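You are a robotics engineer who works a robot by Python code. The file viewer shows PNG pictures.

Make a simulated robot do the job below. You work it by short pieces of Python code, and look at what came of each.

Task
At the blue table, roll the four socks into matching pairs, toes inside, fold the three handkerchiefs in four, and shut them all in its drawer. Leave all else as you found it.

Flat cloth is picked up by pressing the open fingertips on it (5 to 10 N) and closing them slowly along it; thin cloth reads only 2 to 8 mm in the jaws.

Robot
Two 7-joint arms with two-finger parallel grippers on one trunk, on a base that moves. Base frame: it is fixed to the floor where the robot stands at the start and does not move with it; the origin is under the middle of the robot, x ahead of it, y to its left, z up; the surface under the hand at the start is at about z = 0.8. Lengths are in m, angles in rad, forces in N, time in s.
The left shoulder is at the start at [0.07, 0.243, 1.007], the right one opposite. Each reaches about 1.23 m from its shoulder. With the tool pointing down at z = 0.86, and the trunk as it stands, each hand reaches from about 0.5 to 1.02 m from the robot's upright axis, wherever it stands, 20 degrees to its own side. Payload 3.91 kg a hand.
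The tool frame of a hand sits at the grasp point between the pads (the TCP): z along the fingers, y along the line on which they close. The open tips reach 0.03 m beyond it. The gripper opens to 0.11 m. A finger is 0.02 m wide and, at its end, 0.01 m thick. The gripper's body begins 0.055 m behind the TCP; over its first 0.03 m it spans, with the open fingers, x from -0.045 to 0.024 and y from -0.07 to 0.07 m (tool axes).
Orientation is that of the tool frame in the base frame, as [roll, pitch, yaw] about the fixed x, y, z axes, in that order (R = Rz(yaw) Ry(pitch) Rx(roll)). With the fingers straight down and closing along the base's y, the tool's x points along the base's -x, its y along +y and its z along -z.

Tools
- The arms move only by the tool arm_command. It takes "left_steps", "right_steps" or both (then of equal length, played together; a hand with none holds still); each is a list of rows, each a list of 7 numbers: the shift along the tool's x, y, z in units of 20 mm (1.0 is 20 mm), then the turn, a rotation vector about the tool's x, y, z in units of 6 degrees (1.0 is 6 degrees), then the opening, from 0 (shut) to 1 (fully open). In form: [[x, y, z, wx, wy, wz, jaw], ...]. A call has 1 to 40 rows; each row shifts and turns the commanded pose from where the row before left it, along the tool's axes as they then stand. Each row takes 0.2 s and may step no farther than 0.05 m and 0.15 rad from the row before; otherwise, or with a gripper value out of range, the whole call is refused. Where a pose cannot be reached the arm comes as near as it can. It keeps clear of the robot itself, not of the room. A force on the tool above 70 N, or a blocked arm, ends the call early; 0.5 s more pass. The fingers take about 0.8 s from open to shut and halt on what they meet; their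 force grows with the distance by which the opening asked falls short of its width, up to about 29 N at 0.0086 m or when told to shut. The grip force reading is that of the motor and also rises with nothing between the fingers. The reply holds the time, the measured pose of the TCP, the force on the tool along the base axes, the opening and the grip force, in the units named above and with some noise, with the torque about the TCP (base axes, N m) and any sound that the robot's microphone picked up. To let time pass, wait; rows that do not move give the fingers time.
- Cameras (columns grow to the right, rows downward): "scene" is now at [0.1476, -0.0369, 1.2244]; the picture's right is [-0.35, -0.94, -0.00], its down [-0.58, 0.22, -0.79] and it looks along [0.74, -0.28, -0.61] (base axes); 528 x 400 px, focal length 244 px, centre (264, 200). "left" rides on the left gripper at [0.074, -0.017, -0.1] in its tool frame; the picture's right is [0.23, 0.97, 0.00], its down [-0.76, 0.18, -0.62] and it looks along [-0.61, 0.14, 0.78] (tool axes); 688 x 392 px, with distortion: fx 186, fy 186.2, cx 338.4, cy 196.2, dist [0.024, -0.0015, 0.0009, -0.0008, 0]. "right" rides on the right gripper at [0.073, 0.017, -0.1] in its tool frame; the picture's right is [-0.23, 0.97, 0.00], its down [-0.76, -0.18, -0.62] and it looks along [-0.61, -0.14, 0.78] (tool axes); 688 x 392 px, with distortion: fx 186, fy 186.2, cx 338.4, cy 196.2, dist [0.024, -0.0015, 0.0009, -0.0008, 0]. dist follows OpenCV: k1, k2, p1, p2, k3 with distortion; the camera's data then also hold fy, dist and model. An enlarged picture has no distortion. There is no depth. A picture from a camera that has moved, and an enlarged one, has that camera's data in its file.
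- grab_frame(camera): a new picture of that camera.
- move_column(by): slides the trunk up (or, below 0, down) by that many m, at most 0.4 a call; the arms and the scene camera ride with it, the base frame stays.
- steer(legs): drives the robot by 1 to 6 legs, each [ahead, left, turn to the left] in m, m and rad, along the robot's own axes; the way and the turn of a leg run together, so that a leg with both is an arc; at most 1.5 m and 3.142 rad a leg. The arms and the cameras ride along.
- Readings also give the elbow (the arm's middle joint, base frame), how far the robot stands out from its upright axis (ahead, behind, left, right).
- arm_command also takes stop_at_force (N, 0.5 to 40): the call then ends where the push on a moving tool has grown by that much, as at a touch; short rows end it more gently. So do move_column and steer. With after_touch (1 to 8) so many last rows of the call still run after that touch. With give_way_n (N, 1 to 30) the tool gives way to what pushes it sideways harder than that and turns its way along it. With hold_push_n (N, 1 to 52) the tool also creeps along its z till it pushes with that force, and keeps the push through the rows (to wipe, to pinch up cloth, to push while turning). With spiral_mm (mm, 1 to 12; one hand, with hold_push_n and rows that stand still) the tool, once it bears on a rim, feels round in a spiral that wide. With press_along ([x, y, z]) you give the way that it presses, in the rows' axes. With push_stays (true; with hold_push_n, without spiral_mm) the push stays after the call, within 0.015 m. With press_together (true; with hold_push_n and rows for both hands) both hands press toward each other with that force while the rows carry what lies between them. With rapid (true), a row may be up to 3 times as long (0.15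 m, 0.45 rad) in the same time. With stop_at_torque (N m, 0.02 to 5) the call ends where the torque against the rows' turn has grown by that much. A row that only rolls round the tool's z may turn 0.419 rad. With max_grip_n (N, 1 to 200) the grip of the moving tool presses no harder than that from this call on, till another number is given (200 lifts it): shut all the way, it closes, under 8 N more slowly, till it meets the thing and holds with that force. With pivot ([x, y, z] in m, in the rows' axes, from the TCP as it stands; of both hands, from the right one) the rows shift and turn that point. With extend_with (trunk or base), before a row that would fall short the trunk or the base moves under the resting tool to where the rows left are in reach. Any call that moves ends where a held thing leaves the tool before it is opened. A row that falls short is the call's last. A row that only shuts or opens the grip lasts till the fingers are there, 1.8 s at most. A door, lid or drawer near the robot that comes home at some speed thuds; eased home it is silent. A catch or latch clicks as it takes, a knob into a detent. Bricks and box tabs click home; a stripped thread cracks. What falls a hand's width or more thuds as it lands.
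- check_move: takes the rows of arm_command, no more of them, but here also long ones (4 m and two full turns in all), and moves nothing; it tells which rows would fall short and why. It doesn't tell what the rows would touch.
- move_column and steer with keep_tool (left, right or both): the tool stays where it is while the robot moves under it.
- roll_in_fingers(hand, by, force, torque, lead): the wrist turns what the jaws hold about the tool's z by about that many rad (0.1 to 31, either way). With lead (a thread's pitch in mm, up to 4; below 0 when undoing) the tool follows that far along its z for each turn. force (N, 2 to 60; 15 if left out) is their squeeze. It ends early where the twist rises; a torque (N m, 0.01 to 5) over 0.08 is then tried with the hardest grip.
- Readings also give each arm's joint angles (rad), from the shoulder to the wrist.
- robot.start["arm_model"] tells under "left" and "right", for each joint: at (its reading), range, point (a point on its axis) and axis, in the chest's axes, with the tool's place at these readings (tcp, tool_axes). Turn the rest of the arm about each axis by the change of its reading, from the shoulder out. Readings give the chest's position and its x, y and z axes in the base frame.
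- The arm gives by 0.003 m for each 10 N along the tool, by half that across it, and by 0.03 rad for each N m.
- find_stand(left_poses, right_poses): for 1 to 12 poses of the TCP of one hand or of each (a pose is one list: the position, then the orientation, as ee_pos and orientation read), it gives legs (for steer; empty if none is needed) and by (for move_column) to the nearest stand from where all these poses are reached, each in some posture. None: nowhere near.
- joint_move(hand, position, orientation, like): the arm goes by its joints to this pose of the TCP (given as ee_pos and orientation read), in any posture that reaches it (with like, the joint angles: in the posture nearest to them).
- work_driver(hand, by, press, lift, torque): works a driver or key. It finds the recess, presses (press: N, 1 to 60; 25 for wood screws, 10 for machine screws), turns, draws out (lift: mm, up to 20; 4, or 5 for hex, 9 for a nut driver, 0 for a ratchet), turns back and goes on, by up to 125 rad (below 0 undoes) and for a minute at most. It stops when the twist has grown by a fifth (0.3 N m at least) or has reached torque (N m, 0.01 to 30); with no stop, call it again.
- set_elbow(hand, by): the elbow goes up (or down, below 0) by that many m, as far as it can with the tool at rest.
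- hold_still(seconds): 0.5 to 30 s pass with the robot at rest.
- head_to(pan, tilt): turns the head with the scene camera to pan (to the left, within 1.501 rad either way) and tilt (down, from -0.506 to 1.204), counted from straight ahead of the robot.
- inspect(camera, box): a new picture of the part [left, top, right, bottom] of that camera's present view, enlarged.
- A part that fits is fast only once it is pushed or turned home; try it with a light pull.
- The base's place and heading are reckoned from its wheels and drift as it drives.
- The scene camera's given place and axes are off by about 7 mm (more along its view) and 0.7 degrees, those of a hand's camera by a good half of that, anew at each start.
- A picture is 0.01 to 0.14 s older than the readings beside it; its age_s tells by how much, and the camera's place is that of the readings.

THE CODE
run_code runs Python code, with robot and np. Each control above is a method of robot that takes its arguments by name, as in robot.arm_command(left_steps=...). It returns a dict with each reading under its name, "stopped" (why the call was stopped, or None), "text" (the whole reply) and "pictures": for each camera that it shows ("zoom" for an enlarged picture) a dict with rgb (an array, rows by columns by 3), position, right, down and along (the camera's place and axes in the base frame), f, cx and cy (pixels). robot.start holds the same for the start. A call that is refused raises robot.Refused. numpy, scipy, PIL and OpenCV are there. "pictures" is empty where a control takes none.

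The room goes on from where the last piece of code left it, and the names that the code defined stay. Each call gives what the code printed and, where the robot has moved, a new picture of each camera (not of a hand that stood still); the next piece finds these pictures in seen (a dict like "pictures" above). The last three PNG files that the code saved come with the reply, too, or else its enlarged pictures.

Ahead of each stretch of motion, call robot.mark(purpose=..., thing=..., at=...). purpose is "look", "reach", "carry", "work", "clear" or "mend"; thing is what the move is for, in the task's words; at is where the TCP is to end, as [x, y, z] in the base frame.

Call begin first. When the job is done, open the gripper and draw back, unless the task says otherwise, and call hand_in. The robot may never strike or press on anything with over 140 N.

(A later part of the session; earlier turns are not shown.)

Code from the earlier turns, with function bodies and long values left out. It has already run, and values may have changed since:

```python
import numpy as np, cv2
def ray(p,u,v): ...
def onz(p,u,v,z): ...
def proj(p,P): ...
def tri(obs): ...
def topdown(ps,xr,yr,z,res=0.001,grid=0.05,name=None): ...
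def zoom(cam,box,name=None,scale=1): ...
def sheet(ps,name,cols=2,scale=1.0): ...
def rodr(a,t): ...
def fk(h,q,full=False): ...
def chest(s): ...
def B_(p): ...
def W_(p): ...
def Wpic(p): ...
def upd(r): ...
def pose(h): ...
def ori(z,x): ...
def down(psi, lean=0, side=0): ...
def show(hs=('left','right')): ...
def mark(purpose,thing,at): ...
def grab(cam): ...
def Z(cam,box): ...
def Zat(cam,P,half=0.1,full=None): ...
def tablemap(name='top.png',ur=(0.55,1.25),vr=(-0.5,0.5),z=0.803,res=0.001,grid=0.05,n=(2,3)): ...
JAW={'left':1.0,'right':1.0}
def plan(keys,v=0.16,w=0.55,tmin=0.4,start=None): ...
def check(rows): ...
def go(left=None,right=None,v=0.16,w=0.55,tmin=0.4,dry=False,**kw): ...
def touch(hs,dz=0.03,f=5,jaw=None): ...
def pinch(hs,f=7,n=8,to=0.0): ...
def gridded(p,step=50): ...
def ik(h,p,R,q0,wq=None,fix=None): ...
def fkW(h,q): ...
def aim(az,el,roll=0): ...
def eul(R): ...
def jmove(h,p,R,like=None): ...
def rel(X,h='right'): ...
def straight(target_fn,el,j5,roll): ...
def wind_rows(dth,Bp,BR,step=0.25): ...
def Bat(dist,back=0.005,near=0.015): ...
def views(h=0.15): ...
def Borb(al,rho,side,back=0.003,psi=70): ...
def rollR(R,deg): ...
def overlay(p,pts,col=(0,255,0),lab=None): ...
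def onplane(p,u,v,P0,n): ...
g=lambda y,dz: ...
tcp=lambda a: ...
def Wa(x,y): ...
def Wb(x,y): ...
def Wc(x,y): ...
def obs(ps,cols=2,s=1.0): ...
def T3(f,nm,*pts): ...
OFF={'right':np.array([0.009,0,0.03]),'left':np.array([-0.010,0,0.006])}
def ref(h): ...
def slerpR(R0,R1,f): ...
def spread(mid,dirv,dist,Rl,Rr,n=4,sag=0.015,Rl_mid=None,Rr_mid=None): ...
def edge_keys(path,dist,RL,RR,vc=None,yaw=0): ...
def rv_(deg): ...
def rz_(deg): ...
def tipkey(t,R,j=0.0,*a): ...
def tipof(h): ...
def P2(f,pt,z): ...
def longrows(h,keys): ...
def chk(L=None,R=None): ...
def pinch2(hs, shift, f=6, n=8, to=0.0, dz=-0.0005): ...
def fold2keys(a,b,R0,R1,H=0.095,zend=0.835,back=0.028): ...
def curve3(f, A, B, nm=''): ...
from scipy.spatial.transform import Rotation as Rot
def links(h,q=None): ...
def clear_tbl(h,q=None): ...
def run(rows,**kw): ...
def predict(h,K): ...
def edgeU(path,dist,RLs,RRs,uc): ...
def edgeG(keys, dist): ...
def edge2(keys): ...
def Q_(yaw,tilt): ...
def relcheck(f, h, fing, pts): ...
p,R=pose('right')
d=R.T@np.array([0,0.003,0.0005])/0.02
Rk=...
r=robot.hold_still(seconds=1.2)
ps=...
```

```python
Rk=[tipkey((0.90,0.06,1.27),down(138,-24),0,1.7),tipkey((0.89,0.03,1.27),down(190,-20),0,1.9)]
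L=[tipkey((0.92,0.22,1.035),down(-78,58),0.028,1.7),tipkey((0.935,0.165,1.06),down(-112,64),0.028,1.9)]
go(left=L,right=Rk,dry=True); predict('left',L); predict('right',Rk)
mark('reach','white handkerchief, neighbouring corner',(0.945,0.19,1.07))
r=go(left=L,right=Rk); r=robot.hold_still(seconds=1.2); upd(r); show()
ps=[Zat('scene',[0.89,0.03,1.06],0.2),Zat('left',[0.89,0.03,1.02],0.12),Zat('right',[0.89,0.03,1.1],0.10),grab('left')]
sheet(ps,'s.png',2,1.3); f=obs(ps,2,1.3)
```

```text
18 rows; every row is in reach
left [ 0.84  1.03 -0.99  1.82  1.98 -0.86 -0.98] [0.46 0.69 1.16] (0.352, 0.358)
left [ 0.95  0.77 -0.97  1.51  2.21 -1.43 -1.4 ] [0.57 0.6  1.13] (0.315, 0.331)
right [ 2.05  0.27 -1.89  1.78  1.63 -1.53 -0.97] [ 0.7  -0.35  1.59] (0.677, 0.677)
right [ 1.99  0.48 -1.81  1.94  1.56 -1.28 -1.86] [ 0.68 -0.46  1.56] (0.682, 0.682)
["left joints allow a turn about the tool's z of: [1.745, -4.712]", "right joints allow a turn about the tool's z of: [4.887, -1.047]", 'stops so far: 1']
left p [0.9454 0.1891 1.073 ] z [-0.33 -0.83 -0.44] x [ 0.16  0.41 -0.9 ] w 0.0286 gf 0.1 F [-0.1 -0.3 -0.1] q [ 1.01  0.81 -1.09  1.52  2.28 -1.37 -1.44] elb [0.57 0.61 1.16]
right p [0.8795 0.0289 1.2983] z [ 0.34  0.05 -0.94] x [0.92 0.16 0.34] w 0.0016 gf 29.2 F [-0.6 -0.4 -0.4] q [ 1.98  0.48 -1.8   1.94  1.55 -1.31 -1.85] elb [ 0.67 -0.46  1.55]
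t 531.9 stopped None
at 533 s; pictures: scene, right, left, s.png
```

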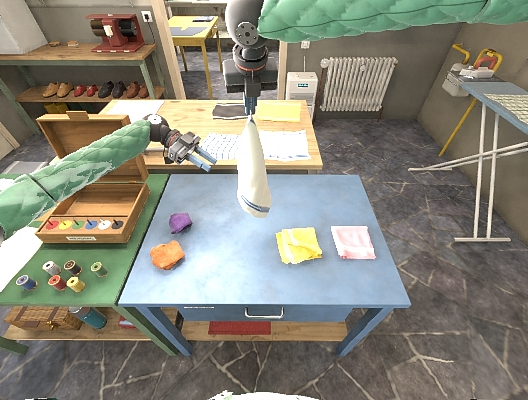

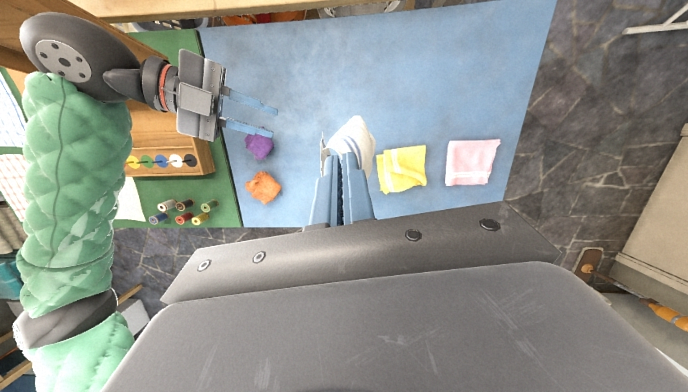

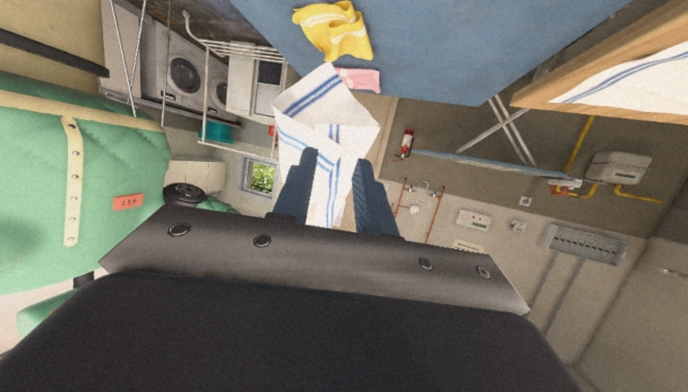

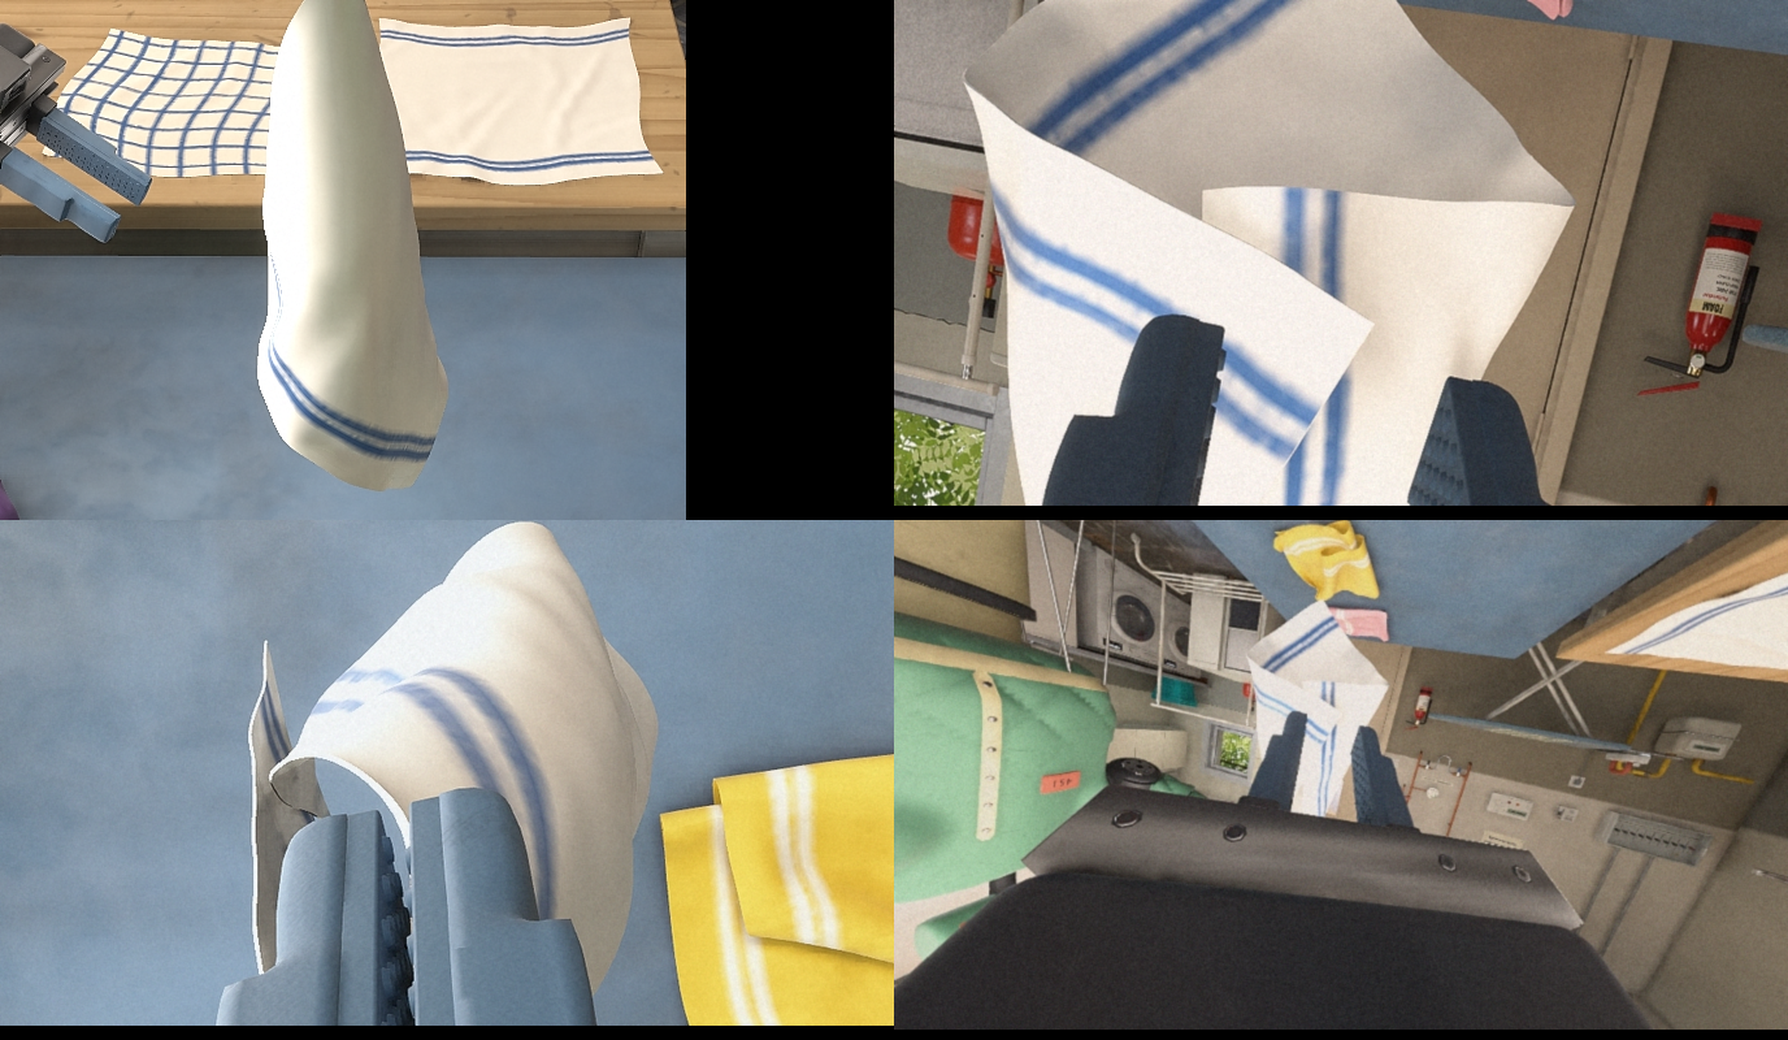

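```python
T3(f,'b',(1374,324),(266,641))
H=curve3(f,[(1290,268),(1200,222),(1100,165)],[(266,641),(275,690),(290,745),(315,770),(325,815)],'b hem')
H=curve3(f,[(1345,370),(1315,420),(1285,465)],[(266,641),(265,680),(252,725),(255,830),(258,970)],'b edge')
H=curve3(f,[(1290,187),(1335,192),(1450,200),(1573,205)],[(290,750),(305,720),(335,680),(390,630),(445,580),(490,530),(525,521)],'D bottom')
ps=[Z('left',[290,105,405,170]),Z('right',[290,110,405,175]),Z('left',[290,150,405,215])]
sheet(ps,'s.png',2,1.3); f=obs(ps,2,1.3)
```

```text
b [0.9183 0.0789 1.0397] [2.2 2.2]
b hem (1290, 268) [0.8927 0.0745 1.031 ] 0.0 [292. 747.]
b hem (1200, 222) [0.87   0.0688 1.0236] 0.0069 [325. 815.]
b hem (1100, 165) [0.8589 0.0758 1.015 ] 0.03 [325. 815.]
b edge (1345, 370) [0.9113 0.0775 1.0509] 0.0 [265. 678.]
b edge (1315, 420) [0.9066 0.0773 1.0633] 0.0001 [260. 699.]
b edge (1285, 465) [0.9017 0.0774 1.0749] 0.0002 [253. 721.]
D bottom (1290, 187) [0.8906 0.0776 1.0141] 0.0006 [290. 750.]
D bottom (1335, 192) [0.8993 0.0725 1.0127] 0.0002 [306. 718.]
D bottom (1450, 200) [0.9207 0.0498 1.0064] 0.0002 [383. 636.]
D bottom (1573, 205) [0.9467 0.02   0.9973] 0.0003 [486. 534.]
at 533 s; pictures: s.png
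```

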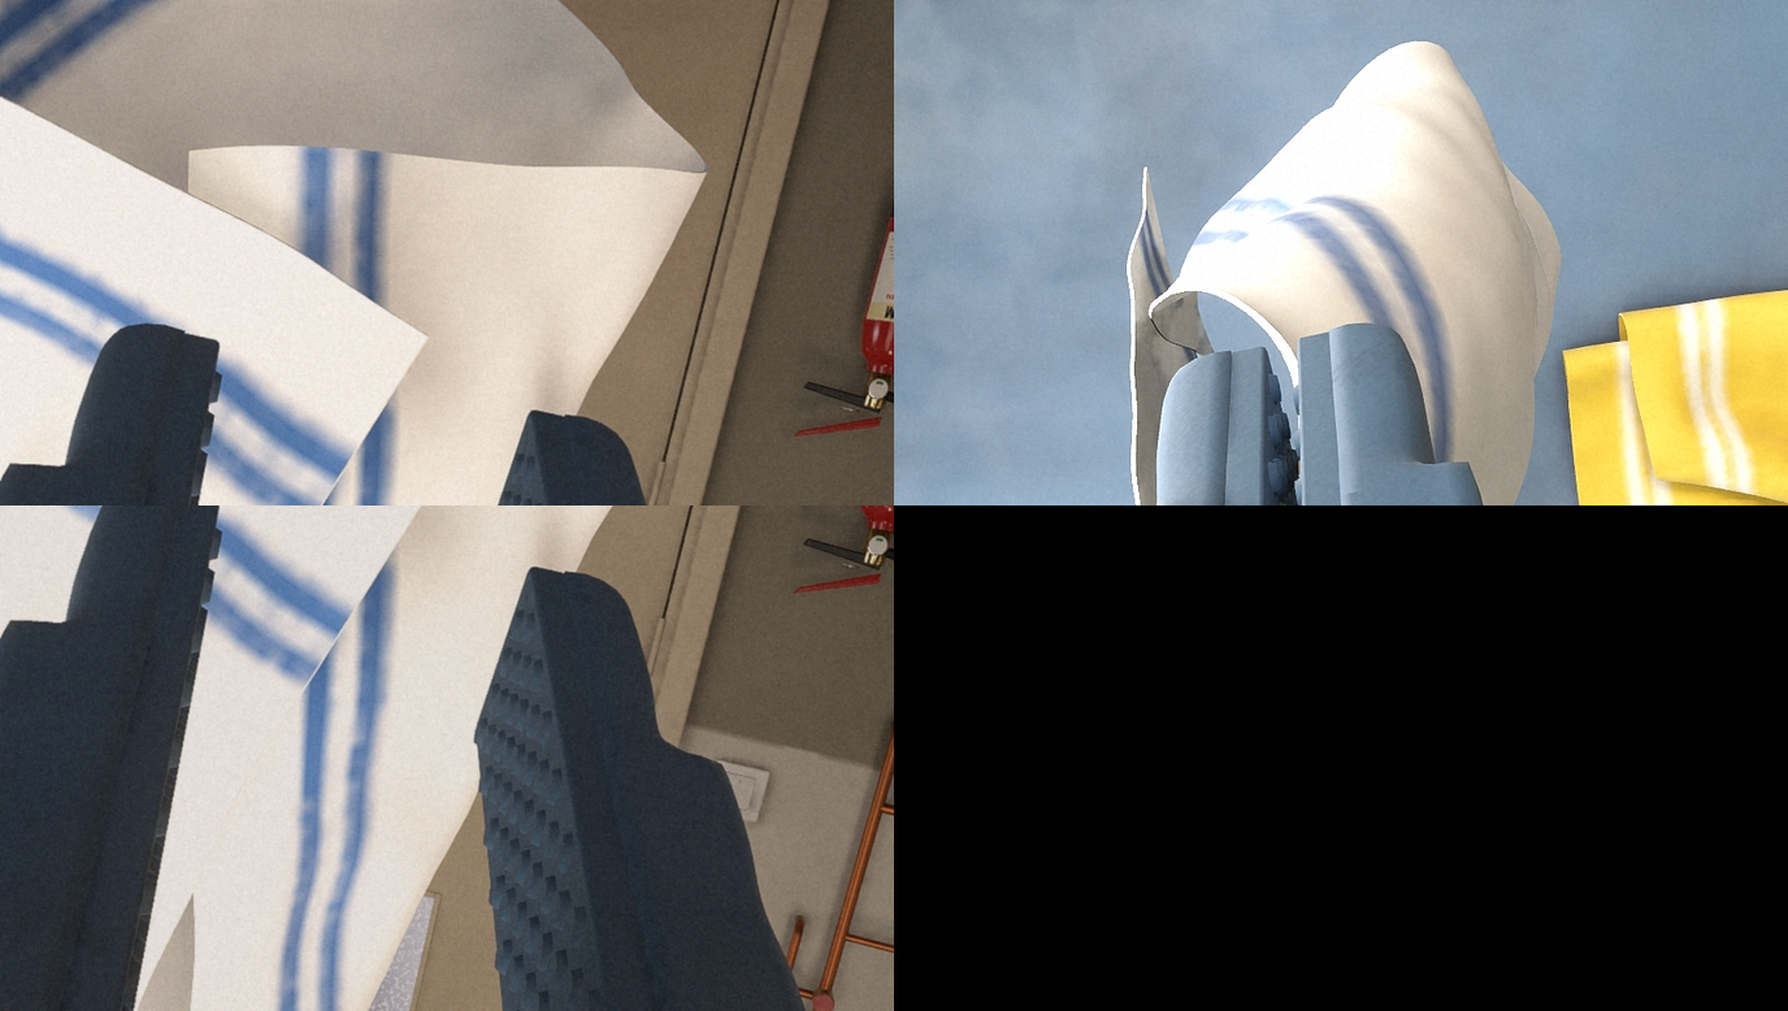

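```python
Rk=[tipkey((0.89,0.03,1.27),down(228,-20),0,2.2)]
L=[tipkey((0.922,0.122,1.068),down(-138,70),0.02,2.2)]
go(left=L,right=Rk,dry=True); predict('left',L); predict('right',Rk)
r=go(left=L,right=Rk); r=robot.hold_still(seconds=1.0); upd(r); show()
ps=[Zat('left',[0.882,0.086,1.045],0.05),Zat('right',[0.882,0.086,1.045],0.05),Zat('scene',[0.882,0.086,1.045],0.06)]
sheet(ps,'s.png',2,1.3); f=obs(ps,2,1.3)
```

```text
11 rows; every row is in reach
left [ 1.08  0.61 -1.13  1.32  2.36 -1.79 -1.62] [0.64 0.52 1.15] (0.336, 0.351)
right [ 1.89  0.56 -1.7   1.92  1.65 -1.2  -2.61] [ 0.68 -0.5   1.5 ] (0.683, 0.683)
["left joints allow a turn about the tool's z of: [1.396, -4.887]", "right joints allow a turn about the tool's z of: [6.109, -0.349]", 'stops so far: 1']
left p [0.9427 0.1406 1.0787] z [-0.7  -0.62 -0.34] x [ 0.26  0.23 -0.94] w 0.0197 gf 0.1 F [-0.1 -0.6 -0.3] q [ 1.08  0.61 -1.13  1.32  2.36 -1.79 -1.63] elb [0.64 0.52 1.15]
right p [0.8831 0.0217 1.2986] z [ 0.22  0.26 -0.94] x [0.63 0.7  0.34] w 0.0016 gf 28.9 F [-0.4 -0.6 -0.2] q [ 1.9   0.56 -1.71  1.92  1.66 -1.2  -2.61] elb [ 0.67 -0.5   1.51]
t 536.4 stopped None
at 536 s; pictures: scene, right, left, s.png
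```

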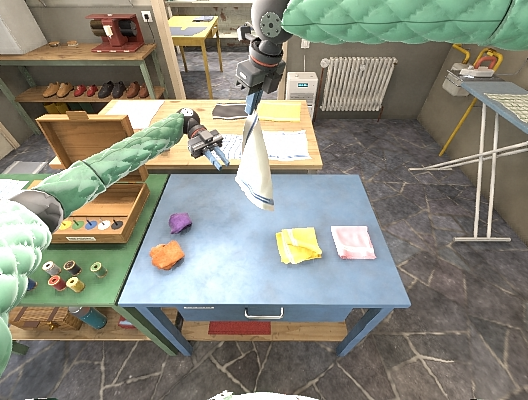

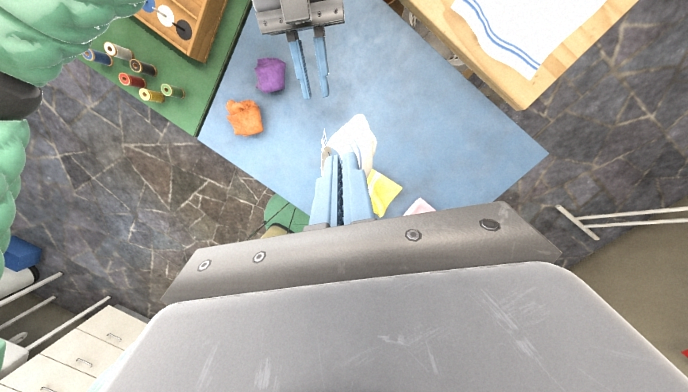

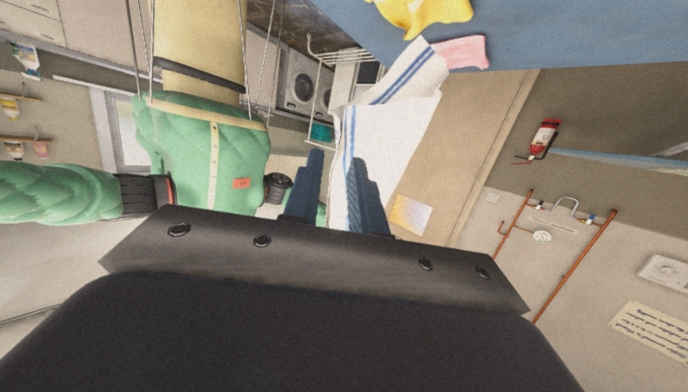

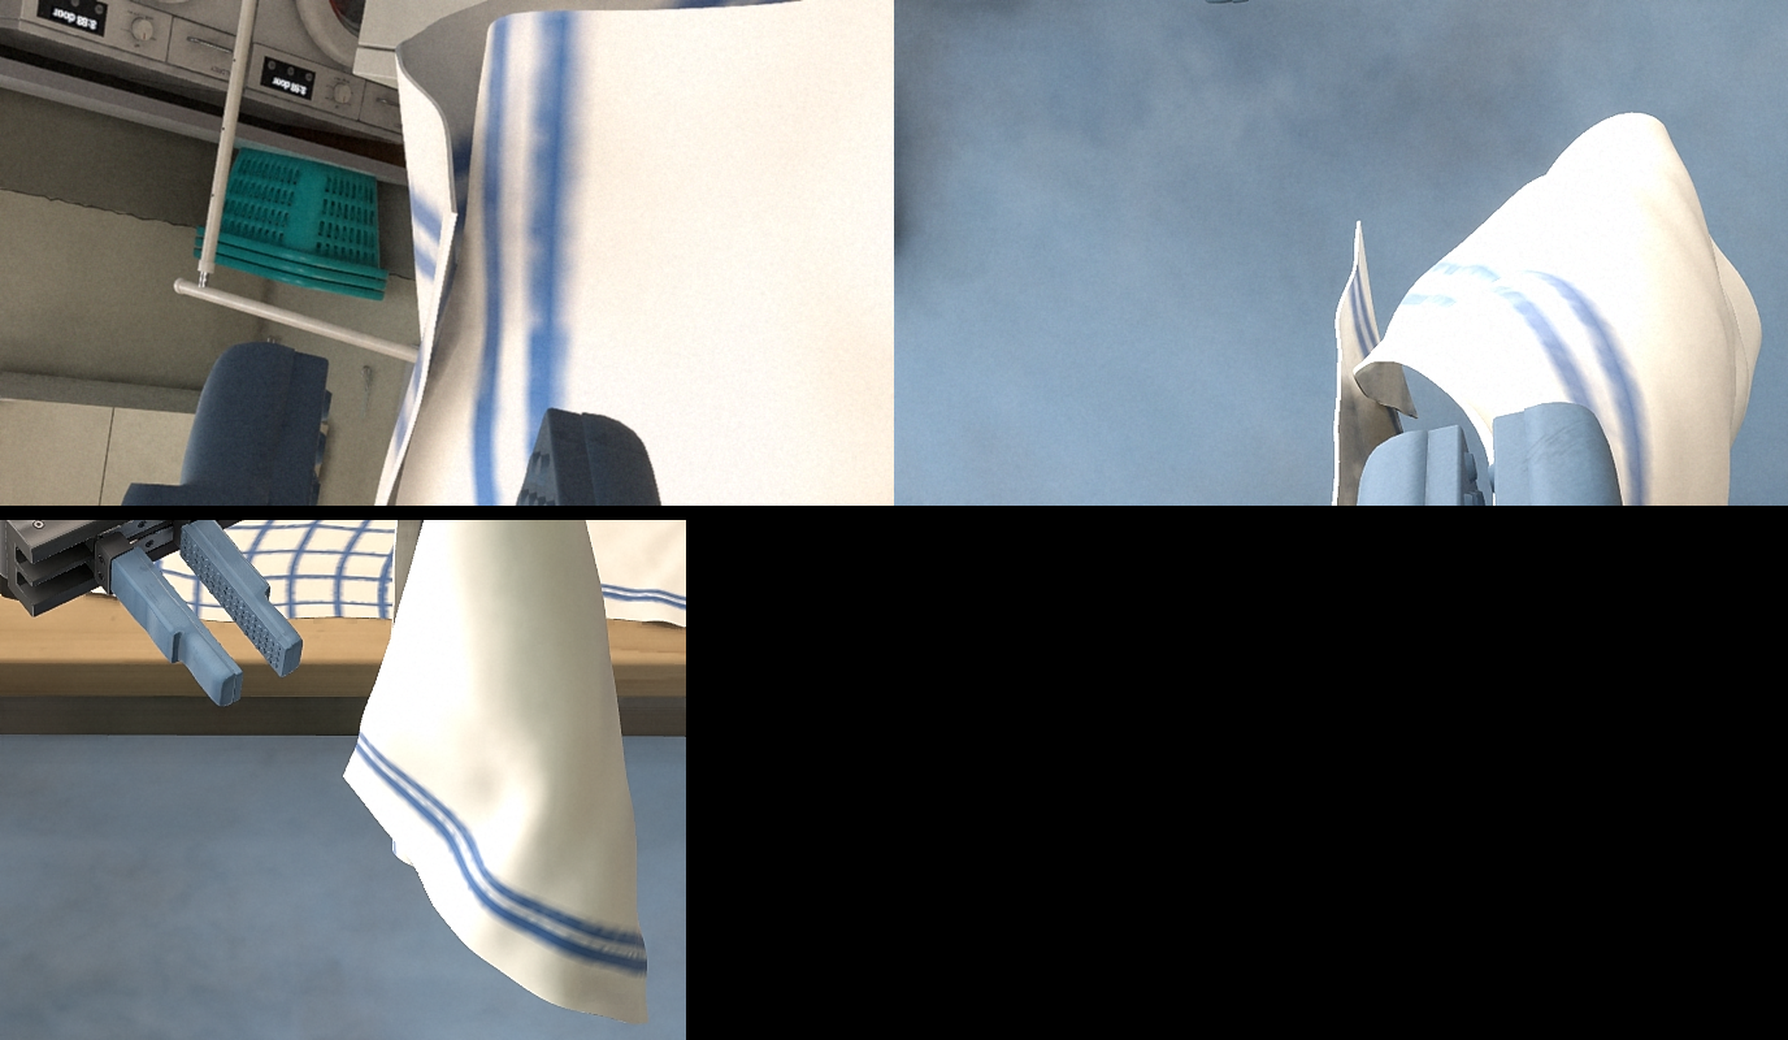

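```python
T3(f,'b',(455,213),(1358,222),(343,775)); T3(f,'b LS',(455,213),(343,775)); T3(f,'finger',(549,408),(284,676))
p,R=pose('left'); t=tipof('left'); Fg=t+0.01*R[:,0]+0.012*R[:,1]; print(np.round(t,4), np.round(Fg,4))
Pb=tri(f((455,213),(343,775)))[0]; Pf=tri(f((549,408),(284,676)))[0]
Pb2=Pb+(Fg-Pf); print('b corrected',np.round(Pb2,4),'in tool',np.round(R.T@(Pb2-t),4))
H=curve3(f,[(365,805),(393,838),(420,880)],[(455,213),(452,160),(440,110),(415,80),(398,52)],'hem')
H=curve3(f,[(358,738),(375,690),(392,628)],[(455,213),(450,270),(430,350),(408,440),(385,505)],'edge')
```

```text
b [0.8882 0.088  1.0407] [2.9 1.7 1.4]
b LS [0.8863 0.0878 1.0415] [1.9 1.9]
finger [0.929  0.1139 1.0588] [1.8 1.8]
[0.9216 0.1218 1.0684] [0.9321 0.1151 1.0591]
b corrected [0.8894 0.089  1.0417] in tool [0.0094 0.0032 0.0522]
hem (365, 805) [0.8733 0.0769 1.0389] 0.0001 [454. 204.]
hem (393, 838) [0.86   0.0651 1.033 ] 0.0001 [452. 164.]
hem (420, 880) [0.8443 0.054  1.0246] 0.0001 [440. 110.]
edge (358, 738) [0.8735 0.077  1.0743] 0.0001 [403. 454.]
edge (375, 690) [0.8752 0.0724 1.0881] 0.0151 [385. 505.]
edge (392, 628) [0.8844 0.0702 1.0965] 0.0396 [385. 505.]
at 536 s; pictures: none, as the robot has not moved
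```

```python
tg=t+R@np.array([-0.0026,0,0.070]); Rg=down(-138,70)
mark('reach','white handkerchief, neighbouring corner',tuple(tg-0.03*R[:,2]))
r=go(left=[tipkey(tg,Rg,0.017,1.2)]); show()
ps=[Zat('left',tipof('left'),0.04),Zat('right',tipof('left'),0.05),Zat('scene',tipof('left'),0.06)]
sheet(ps,'s.png',2,1.3); f=obs(ps,2,1.3)
```

```text
["left joints allow a turn about the tool's z of: [1.571, -4.887]", 'stops so far: 1']
left p [0.8927 0.0964 1.0573] z [-0.7  -0.63 -0.34] x [ 0.25  0.23 -0.94] w 0.0166 gf 0.2 F [ 0.  -0.7 -0.3] q [ 1.02  0.63 -1.14  1.46  2.35 -1.67 -1.58] elb [0.62 0.53 1.13]
right p [0.8836 0.0217 1.298 ] z [ 0.22  0.26 -0.94] x [0.63 0.7  0.34] w 0.0016 gf 29.3 F [-0.4 -0.8 -0.1] q [ 1.9   0.56 -1.71  1.92  1.66 -1.2  -2.62] elb [ 0.67 -0.5   1.5 ]
t 538.1 stopped None
at 538 s; pictures: scene, left, s.png
```

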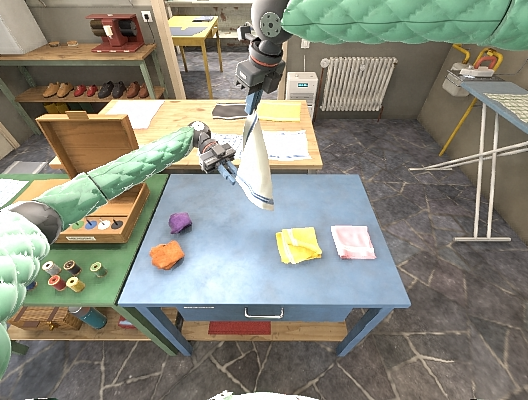

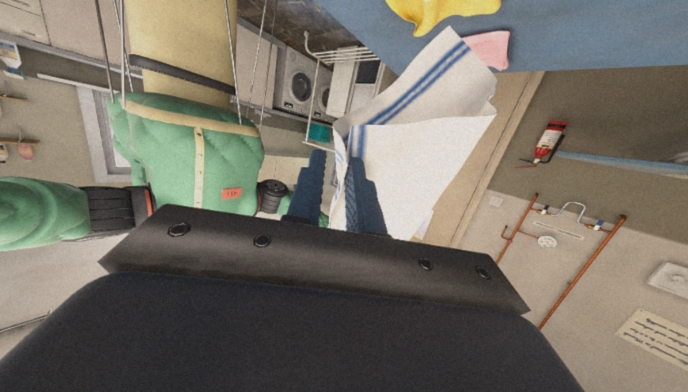

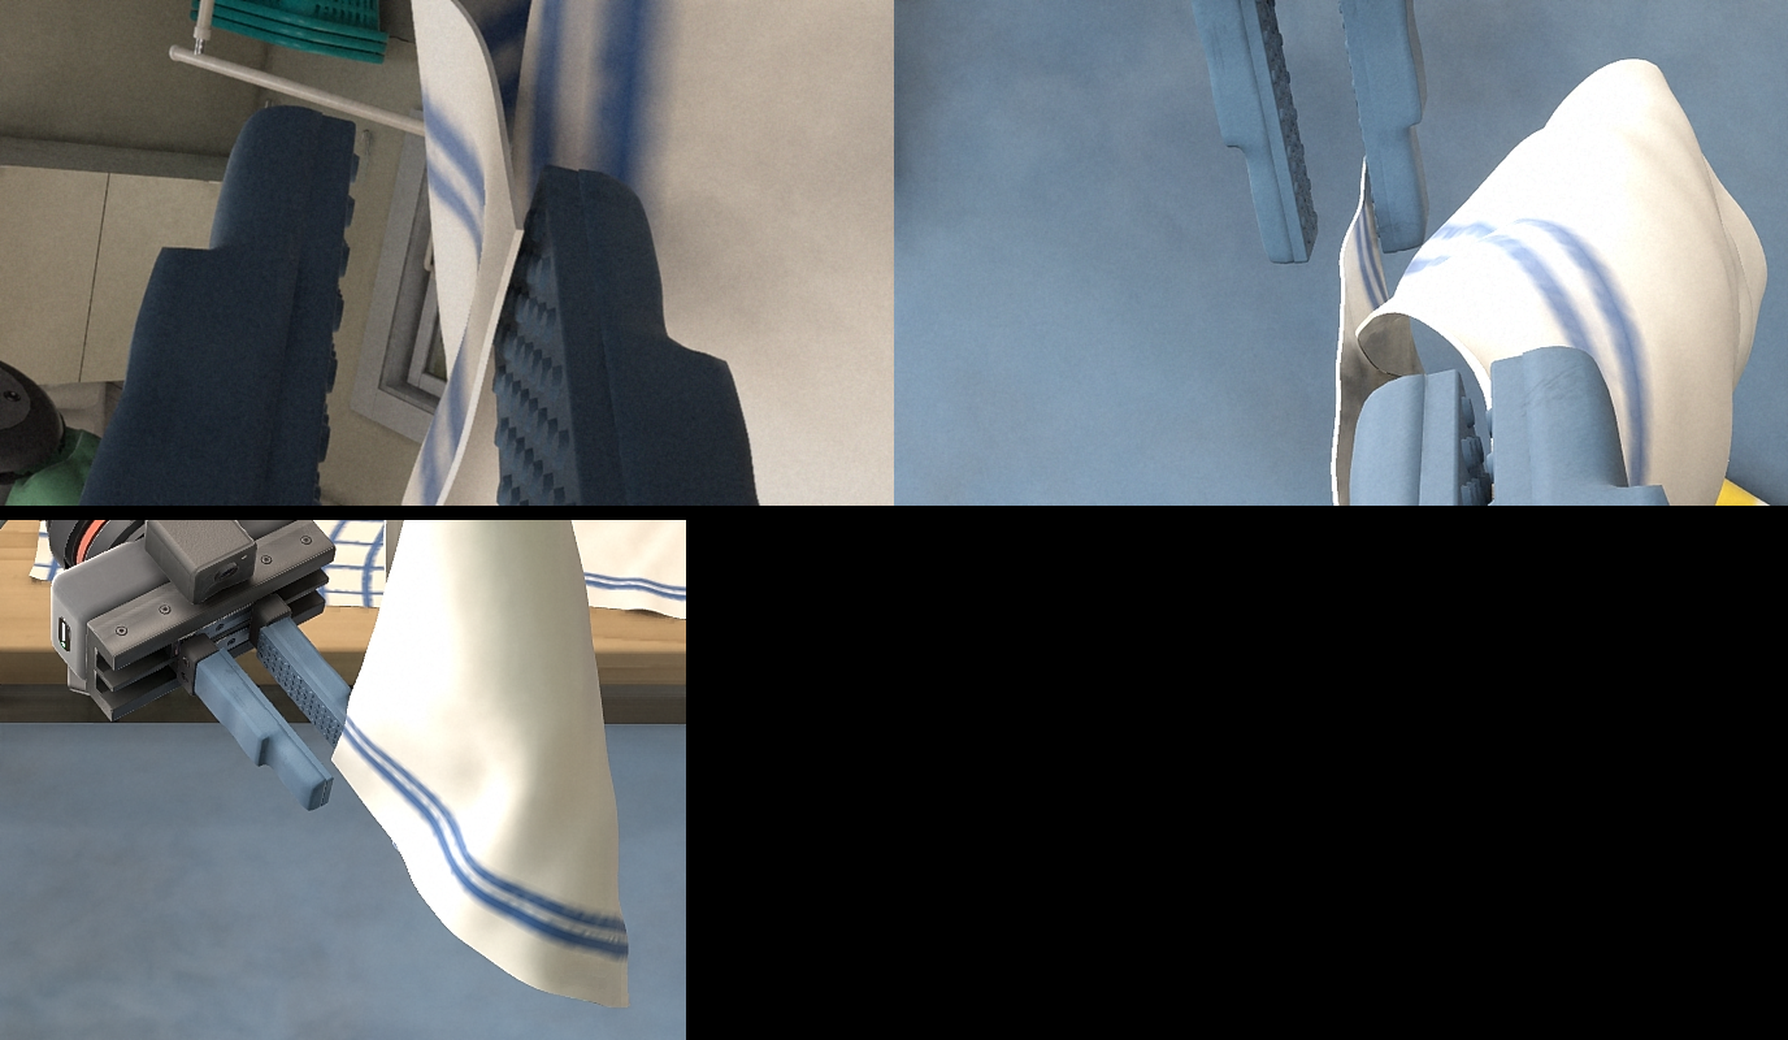

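```python
def shut(*hs):
    return run({h:[[0,0,0,0,0,0,0.0]] for h in hs})
r=shut('left'); show()
OFF['right']=np.array([-0.01,0,0.008]); OFF['left']=np.array([-0.01,0,0.013])
print(np.round(ref('left'),4),np.round(ref('right'),4),np.linalg.norm(ref('left')-ref('right')))
RL=down(-90,6); RR=down(90,14)
L,Rk=spread(np.array([0.865,0.095,1.13]),np.array([0,1.0,0]),0.222,RL,RR)
L=[k+(1.1,) for k in L]; Rk=[k+(1.1,) for k in Rk]
for a,b in zip(L,Rk):
    x=a[0]+a[1]@OFF['left']; y=b[0]+b[1]@OFF['right']; print(np.round(x,3),np.round(y,3),round(np.linalg.norm(x-y),4))
go(left=L,right=Rk,dry=True); predict('left',L); predict('right',Rk)
ps=[Zat('left',tipof('left'),0.04),Zat('right',tipof('left'),0.05)]
sheet(ps,'s.png',2,1.0)
```

```text
["left joints allow a turn about the tool's z of: [1.571, -4.887]", 'stops so far: 1']
left p [0.8919 0.0963 1.0567] z [-0.7  -0.63 -0.34] x [ 0.25  0.23 -0.94] w 0.0018 gf 28.9 F [ 0.2 -0.7 -0.2] q [ 1.02  0.63 -1.14  1.46  2.35 -1.67 -1.58] elb [0.62 0.53 1.13]
right p [0.8835 0.0217 1.298 ] z [ 0.22  0.26 -0.94] x [0.63 0.7  0.34] w 0.0016 gf 29.3 F [-0.5 -0.8 -0.2] q [ 1.9   0.56 -1.71  1.92  1.66 -1.2  -2.62] elb [ 0.67 -0.5   1.5 ]
t 538.7 stopped None
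[0.8803 0.0859 1.0617] [0.879  0.0168 1.2871] 0.23572591762758208
[0.877 0.126 1.073] [ 0.875 -0.002  1.254] 0.2217
[0.873 0.159 1.089] [ 0.872 -0.013  1.216] 0.2139
[0.869 0.186 1.107] [ 0.868 -0.018  1.175] 0.2148
[0.865 0.206 1.13 ] [ 0.865 -0.016  1.13 ] 0.222
22 rows; every row is in reach
left [ 1.08  0.76 -1.17  1.62  2.17 -1.54 -1.37] [0.6  0.59 1.17] (0.358, 0.371)
left [ 1.16  0.86 -1.21  1.76  1.95 -1.47 -1.11] [0.58 0.63 1.21] (0.403, 0.413)
left [ 1.24  0.91 -1.25  1.89  1.72 -1.49 -0.81] [0.57 0.65 1.25] (0.442, 0.448)
left [ 1.33  0.92 -1.3   1.99  1.51 -1.6  -0.53] [0.57 0.65 1.28] (0.473, 0.477)
right [ 1.89  0.57 -1.77  1.92  1.67 -1.21 -2.03] [ 0.67 -0.51  1.5 ] (0.653, 0.653)
right [ 1.87  0.58 -1.82  1.92  1.7  -1.2  -1.46] [ 0.67 -0.51  1.49] (0.616, 0.616)
right [ 1.84  0.59 -1.87  1.92  1.74 -1.16 -0.9 ] [ 0.68 -0.52  1.47] (0.574, 0.574)
right [ 1.8   0.6  -1.92  1.92  1.76 -1.07 -0.33] [ 0.68 -0.52  1.45] (0.526, 0.526)
at 540 s; pictures: scene, left, s.png
```

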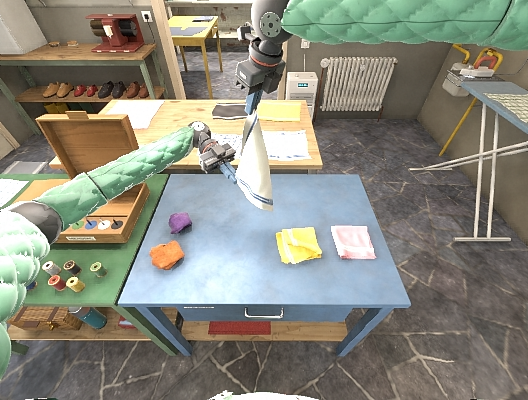

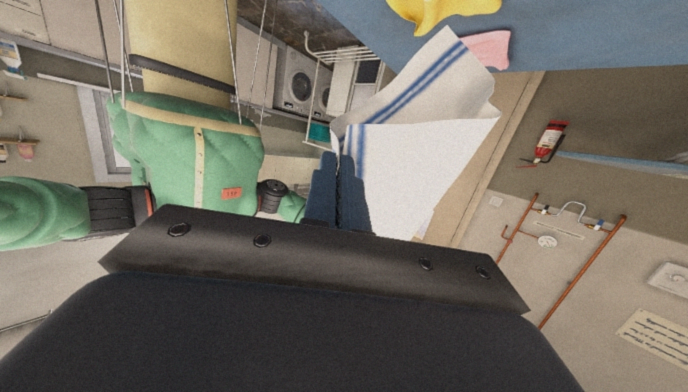

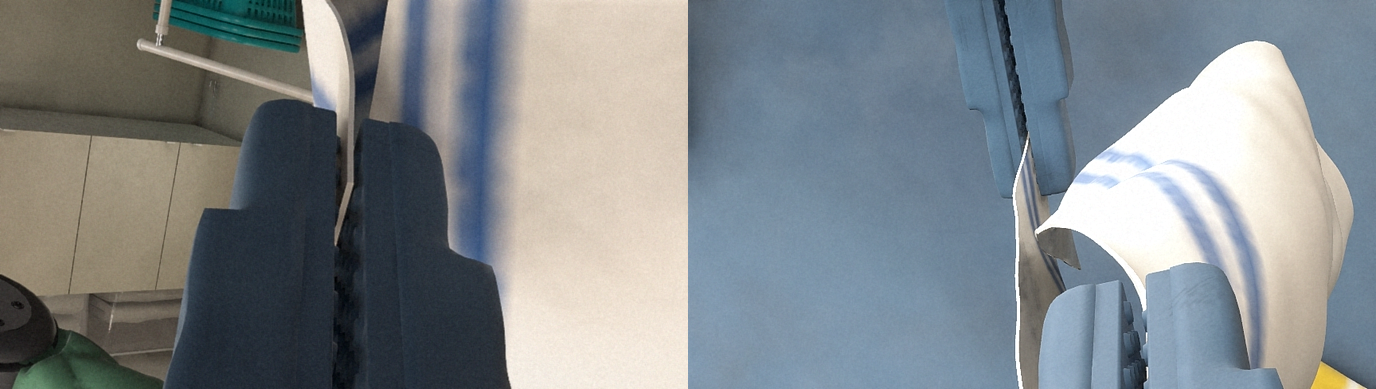

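```python
L,Rk=spread(np.array([0.865,0.095,1.13]),np.array([0,1.0,0]),0.233,RL,RR)
L=[k+(1.1,) for k in L]; Rk=[k+(1.1,) for k in Rk]
mark('work','white handkerchief, spread by two corners',(0.865,0.095,1.14))
r=go(left=L,right=Rk); r=robot.hold_still(seconds=0.6); upd(r); show()
ps=[Z('scene',[165,105,325,226]),grab('left'),grab('right')]
sheet(ps,'s.png',2,1.3); f=obs(ps,2,1.3)
```

```text
["left joints allow a turn about the tool's z of: [2.443, -3.491]", "right joints allow a turn about the tool's z of: [3.665, -2.618]", 'stops so far: 1']
left p [0.8653 0.2227 1.1422] z [-0.   -0.1  -0.99] x [-0.    0.99 -0.1 ] w 0.0018 gf 29.2 F [ 0.5 -0.5  0. ] q [ 1.38  0.93 -1.36  1.98  1.53 -1.57 -0.53] elb [0.57 0.65 1.3 ]
right p [ 0.8651 -0.0328  1.1355] z [ 0.    0.24 -0.97] x [ 0.01 -0.97 -0.24] w 0.0016 gf 29.8 F [-0.4 -0.7 -0.3] q [ 1.8   0.61 -1.92  1.92  1.75 -1.07 -0.34] elb [ 0.67 -0.53  1.45]
t 545.2 stopped None
at 545 s; pictures: scene, right, left, s.png
```

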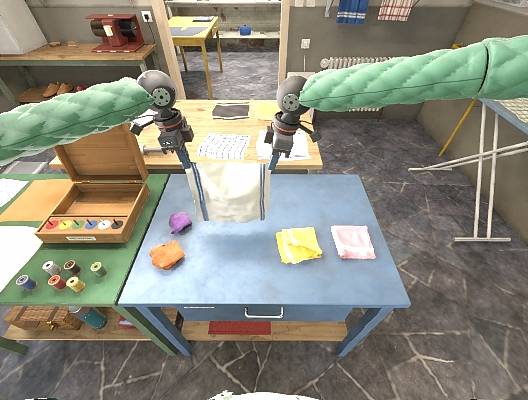

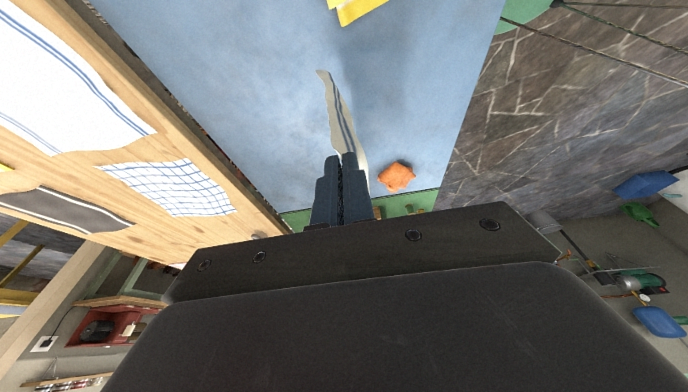

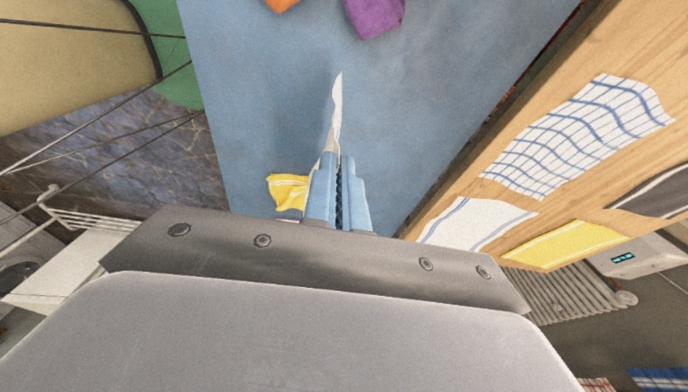

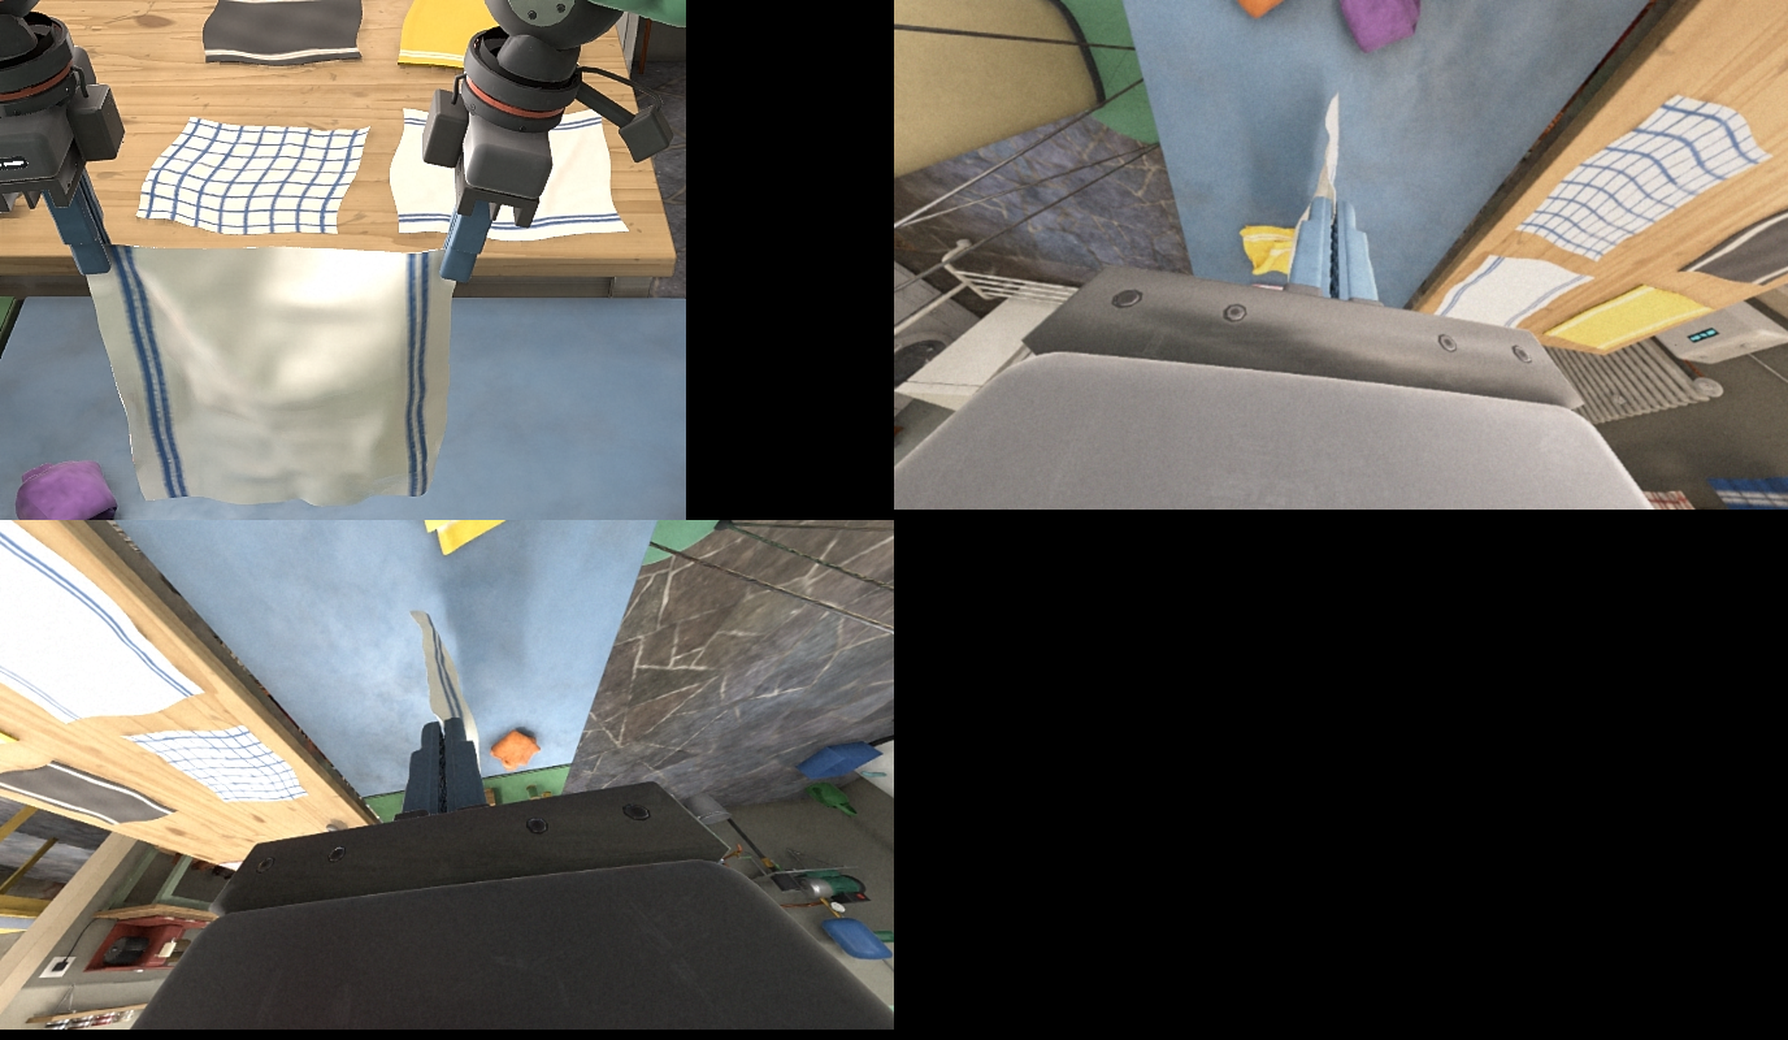

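```python
T3(f,'BL',(146,501),(1337,93)); T3(f,'BR',(425,495),(412,612))
def edgeV(keys,dist):
    # keys: (mid, yaw, tilt about the held edge (+: fingers point to +u), secs); edge runs along v from right to left hand
    L=[];Rk=[]
    for mid,yaw,tilt,t in keys:
        Q=Rot.from_euler('z',yaw,degrees=True).as_matrix()@Rot.from_euler('y',-tilt,degrees=True).as_matrix()
        e=Q[:,1]; a,b=Q@RL,Q@RR; mid=np.array(mid,float)
        L.append((mid+e*dist/2-a@OFF['left'],a,0.0,t)); Rk.append((mid-e*dist/2-b@OFF['right'],b,0.0,t))
    return L,Rk
L,Rk=edgeV([((0.862,0.097,1.10),0,0,0.5),((0.885,0.097,1.065),0,0,0.6),((0.97,0.097,0.992),0,0,1.0),((1.035,0.097,0.948),0,0,0.9)],0.235)
go(left=L,right=Rk,dry=True); predict('left',L); predict('right',Rk)
mark('work','white handkerchief, lay the lower half',(1.035,0.097,0.96))
r=go(left=L,right=Rk); show()
ps=[Z('scene',[165,135,325,256]),grab('left'),grab('right')]
sheet(ps,'s.png',2,1.3); f=obs(ps,2,1.3)
```

```text
BL [0.8608 0.2344 0.8572] [2.2 2.2]
BR [ 0.8943 -0.0057  0.8253] [0.7 0.7]
15 rows; every row is in reach
left [ 1.34  0.94 -1.38  1.99  1.49 -1.54 -0.54] [0.57 0.66 1.28] (0.477, 0.482)
left [ 1.31  0.92 -1.4   1.92  1.46 -1.5  -0.58] [0.57 0.65 1.27] (0.461, 0.467)
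left [ 1.27  0.8  -1.43  1.67  1.41 -1.43 -0.71] [0.61 0.6  1.24] (0.4, 0.4)
left [ 1.25  0.7  -1.44  1.45  1.4  -1.38 -0.83] [0.64 0.56 1.22] (0.357, 0.357)
right [ 1.77  0.6  -1.94  1.92  1.72 -1.04 -0.33] [ 0.68 -0.52  1.44] (0.496, 0.496)
right [ 1.73  0.58 -1.95  1.86  1.7  -1.01 -0.37] [ 0.69 -0.51  1.42] (0.461, 0.461)
right [ 1.61  0.5  -1.95  1.6   1.73 -0.99 -0.54] [ 0.71 -0.47  1.37] (0.389, 0.389)
right [ 1.53  0.42 -1.93  1.38  1.77 -1.   -0.69] [ 0.73 -0.43  1.33] (0.345, 0.345)
["left joints allow a turn about the tool's z of: [2.094, -3.84]", "right joints allow a turn about the tool's z of: [4.014, -2.269]", 'stops so far: 1']
left p [1.0356 0.2265 0.9601] z [ 0.   -0.1  -0.99] x [-0.01  0.99 -0.1 ] w 0.0018 gf 29.1 F [ 0.2 -0.3  0. ] q [ 1.25  0.7  -1.44  1.46  1.4  -1.39 -0.82] elb [0.64 0.56 1.22]
right p [ 1.0345 -0.0327  0.9524] z [-0.    0.24 -0.97] x [-0.   -0.97 -0.24] w 0.0016 gf 28.6 F [-0.6 -0.8 -0.2] q [ 1.54  0.42 -1.93  1.39  1.77 -1.   -0.68] elb [ 0.72 -0.44  1.33]
t 549.2 stopped None
at 549 s; pictures: scene, right, left, s.png
```

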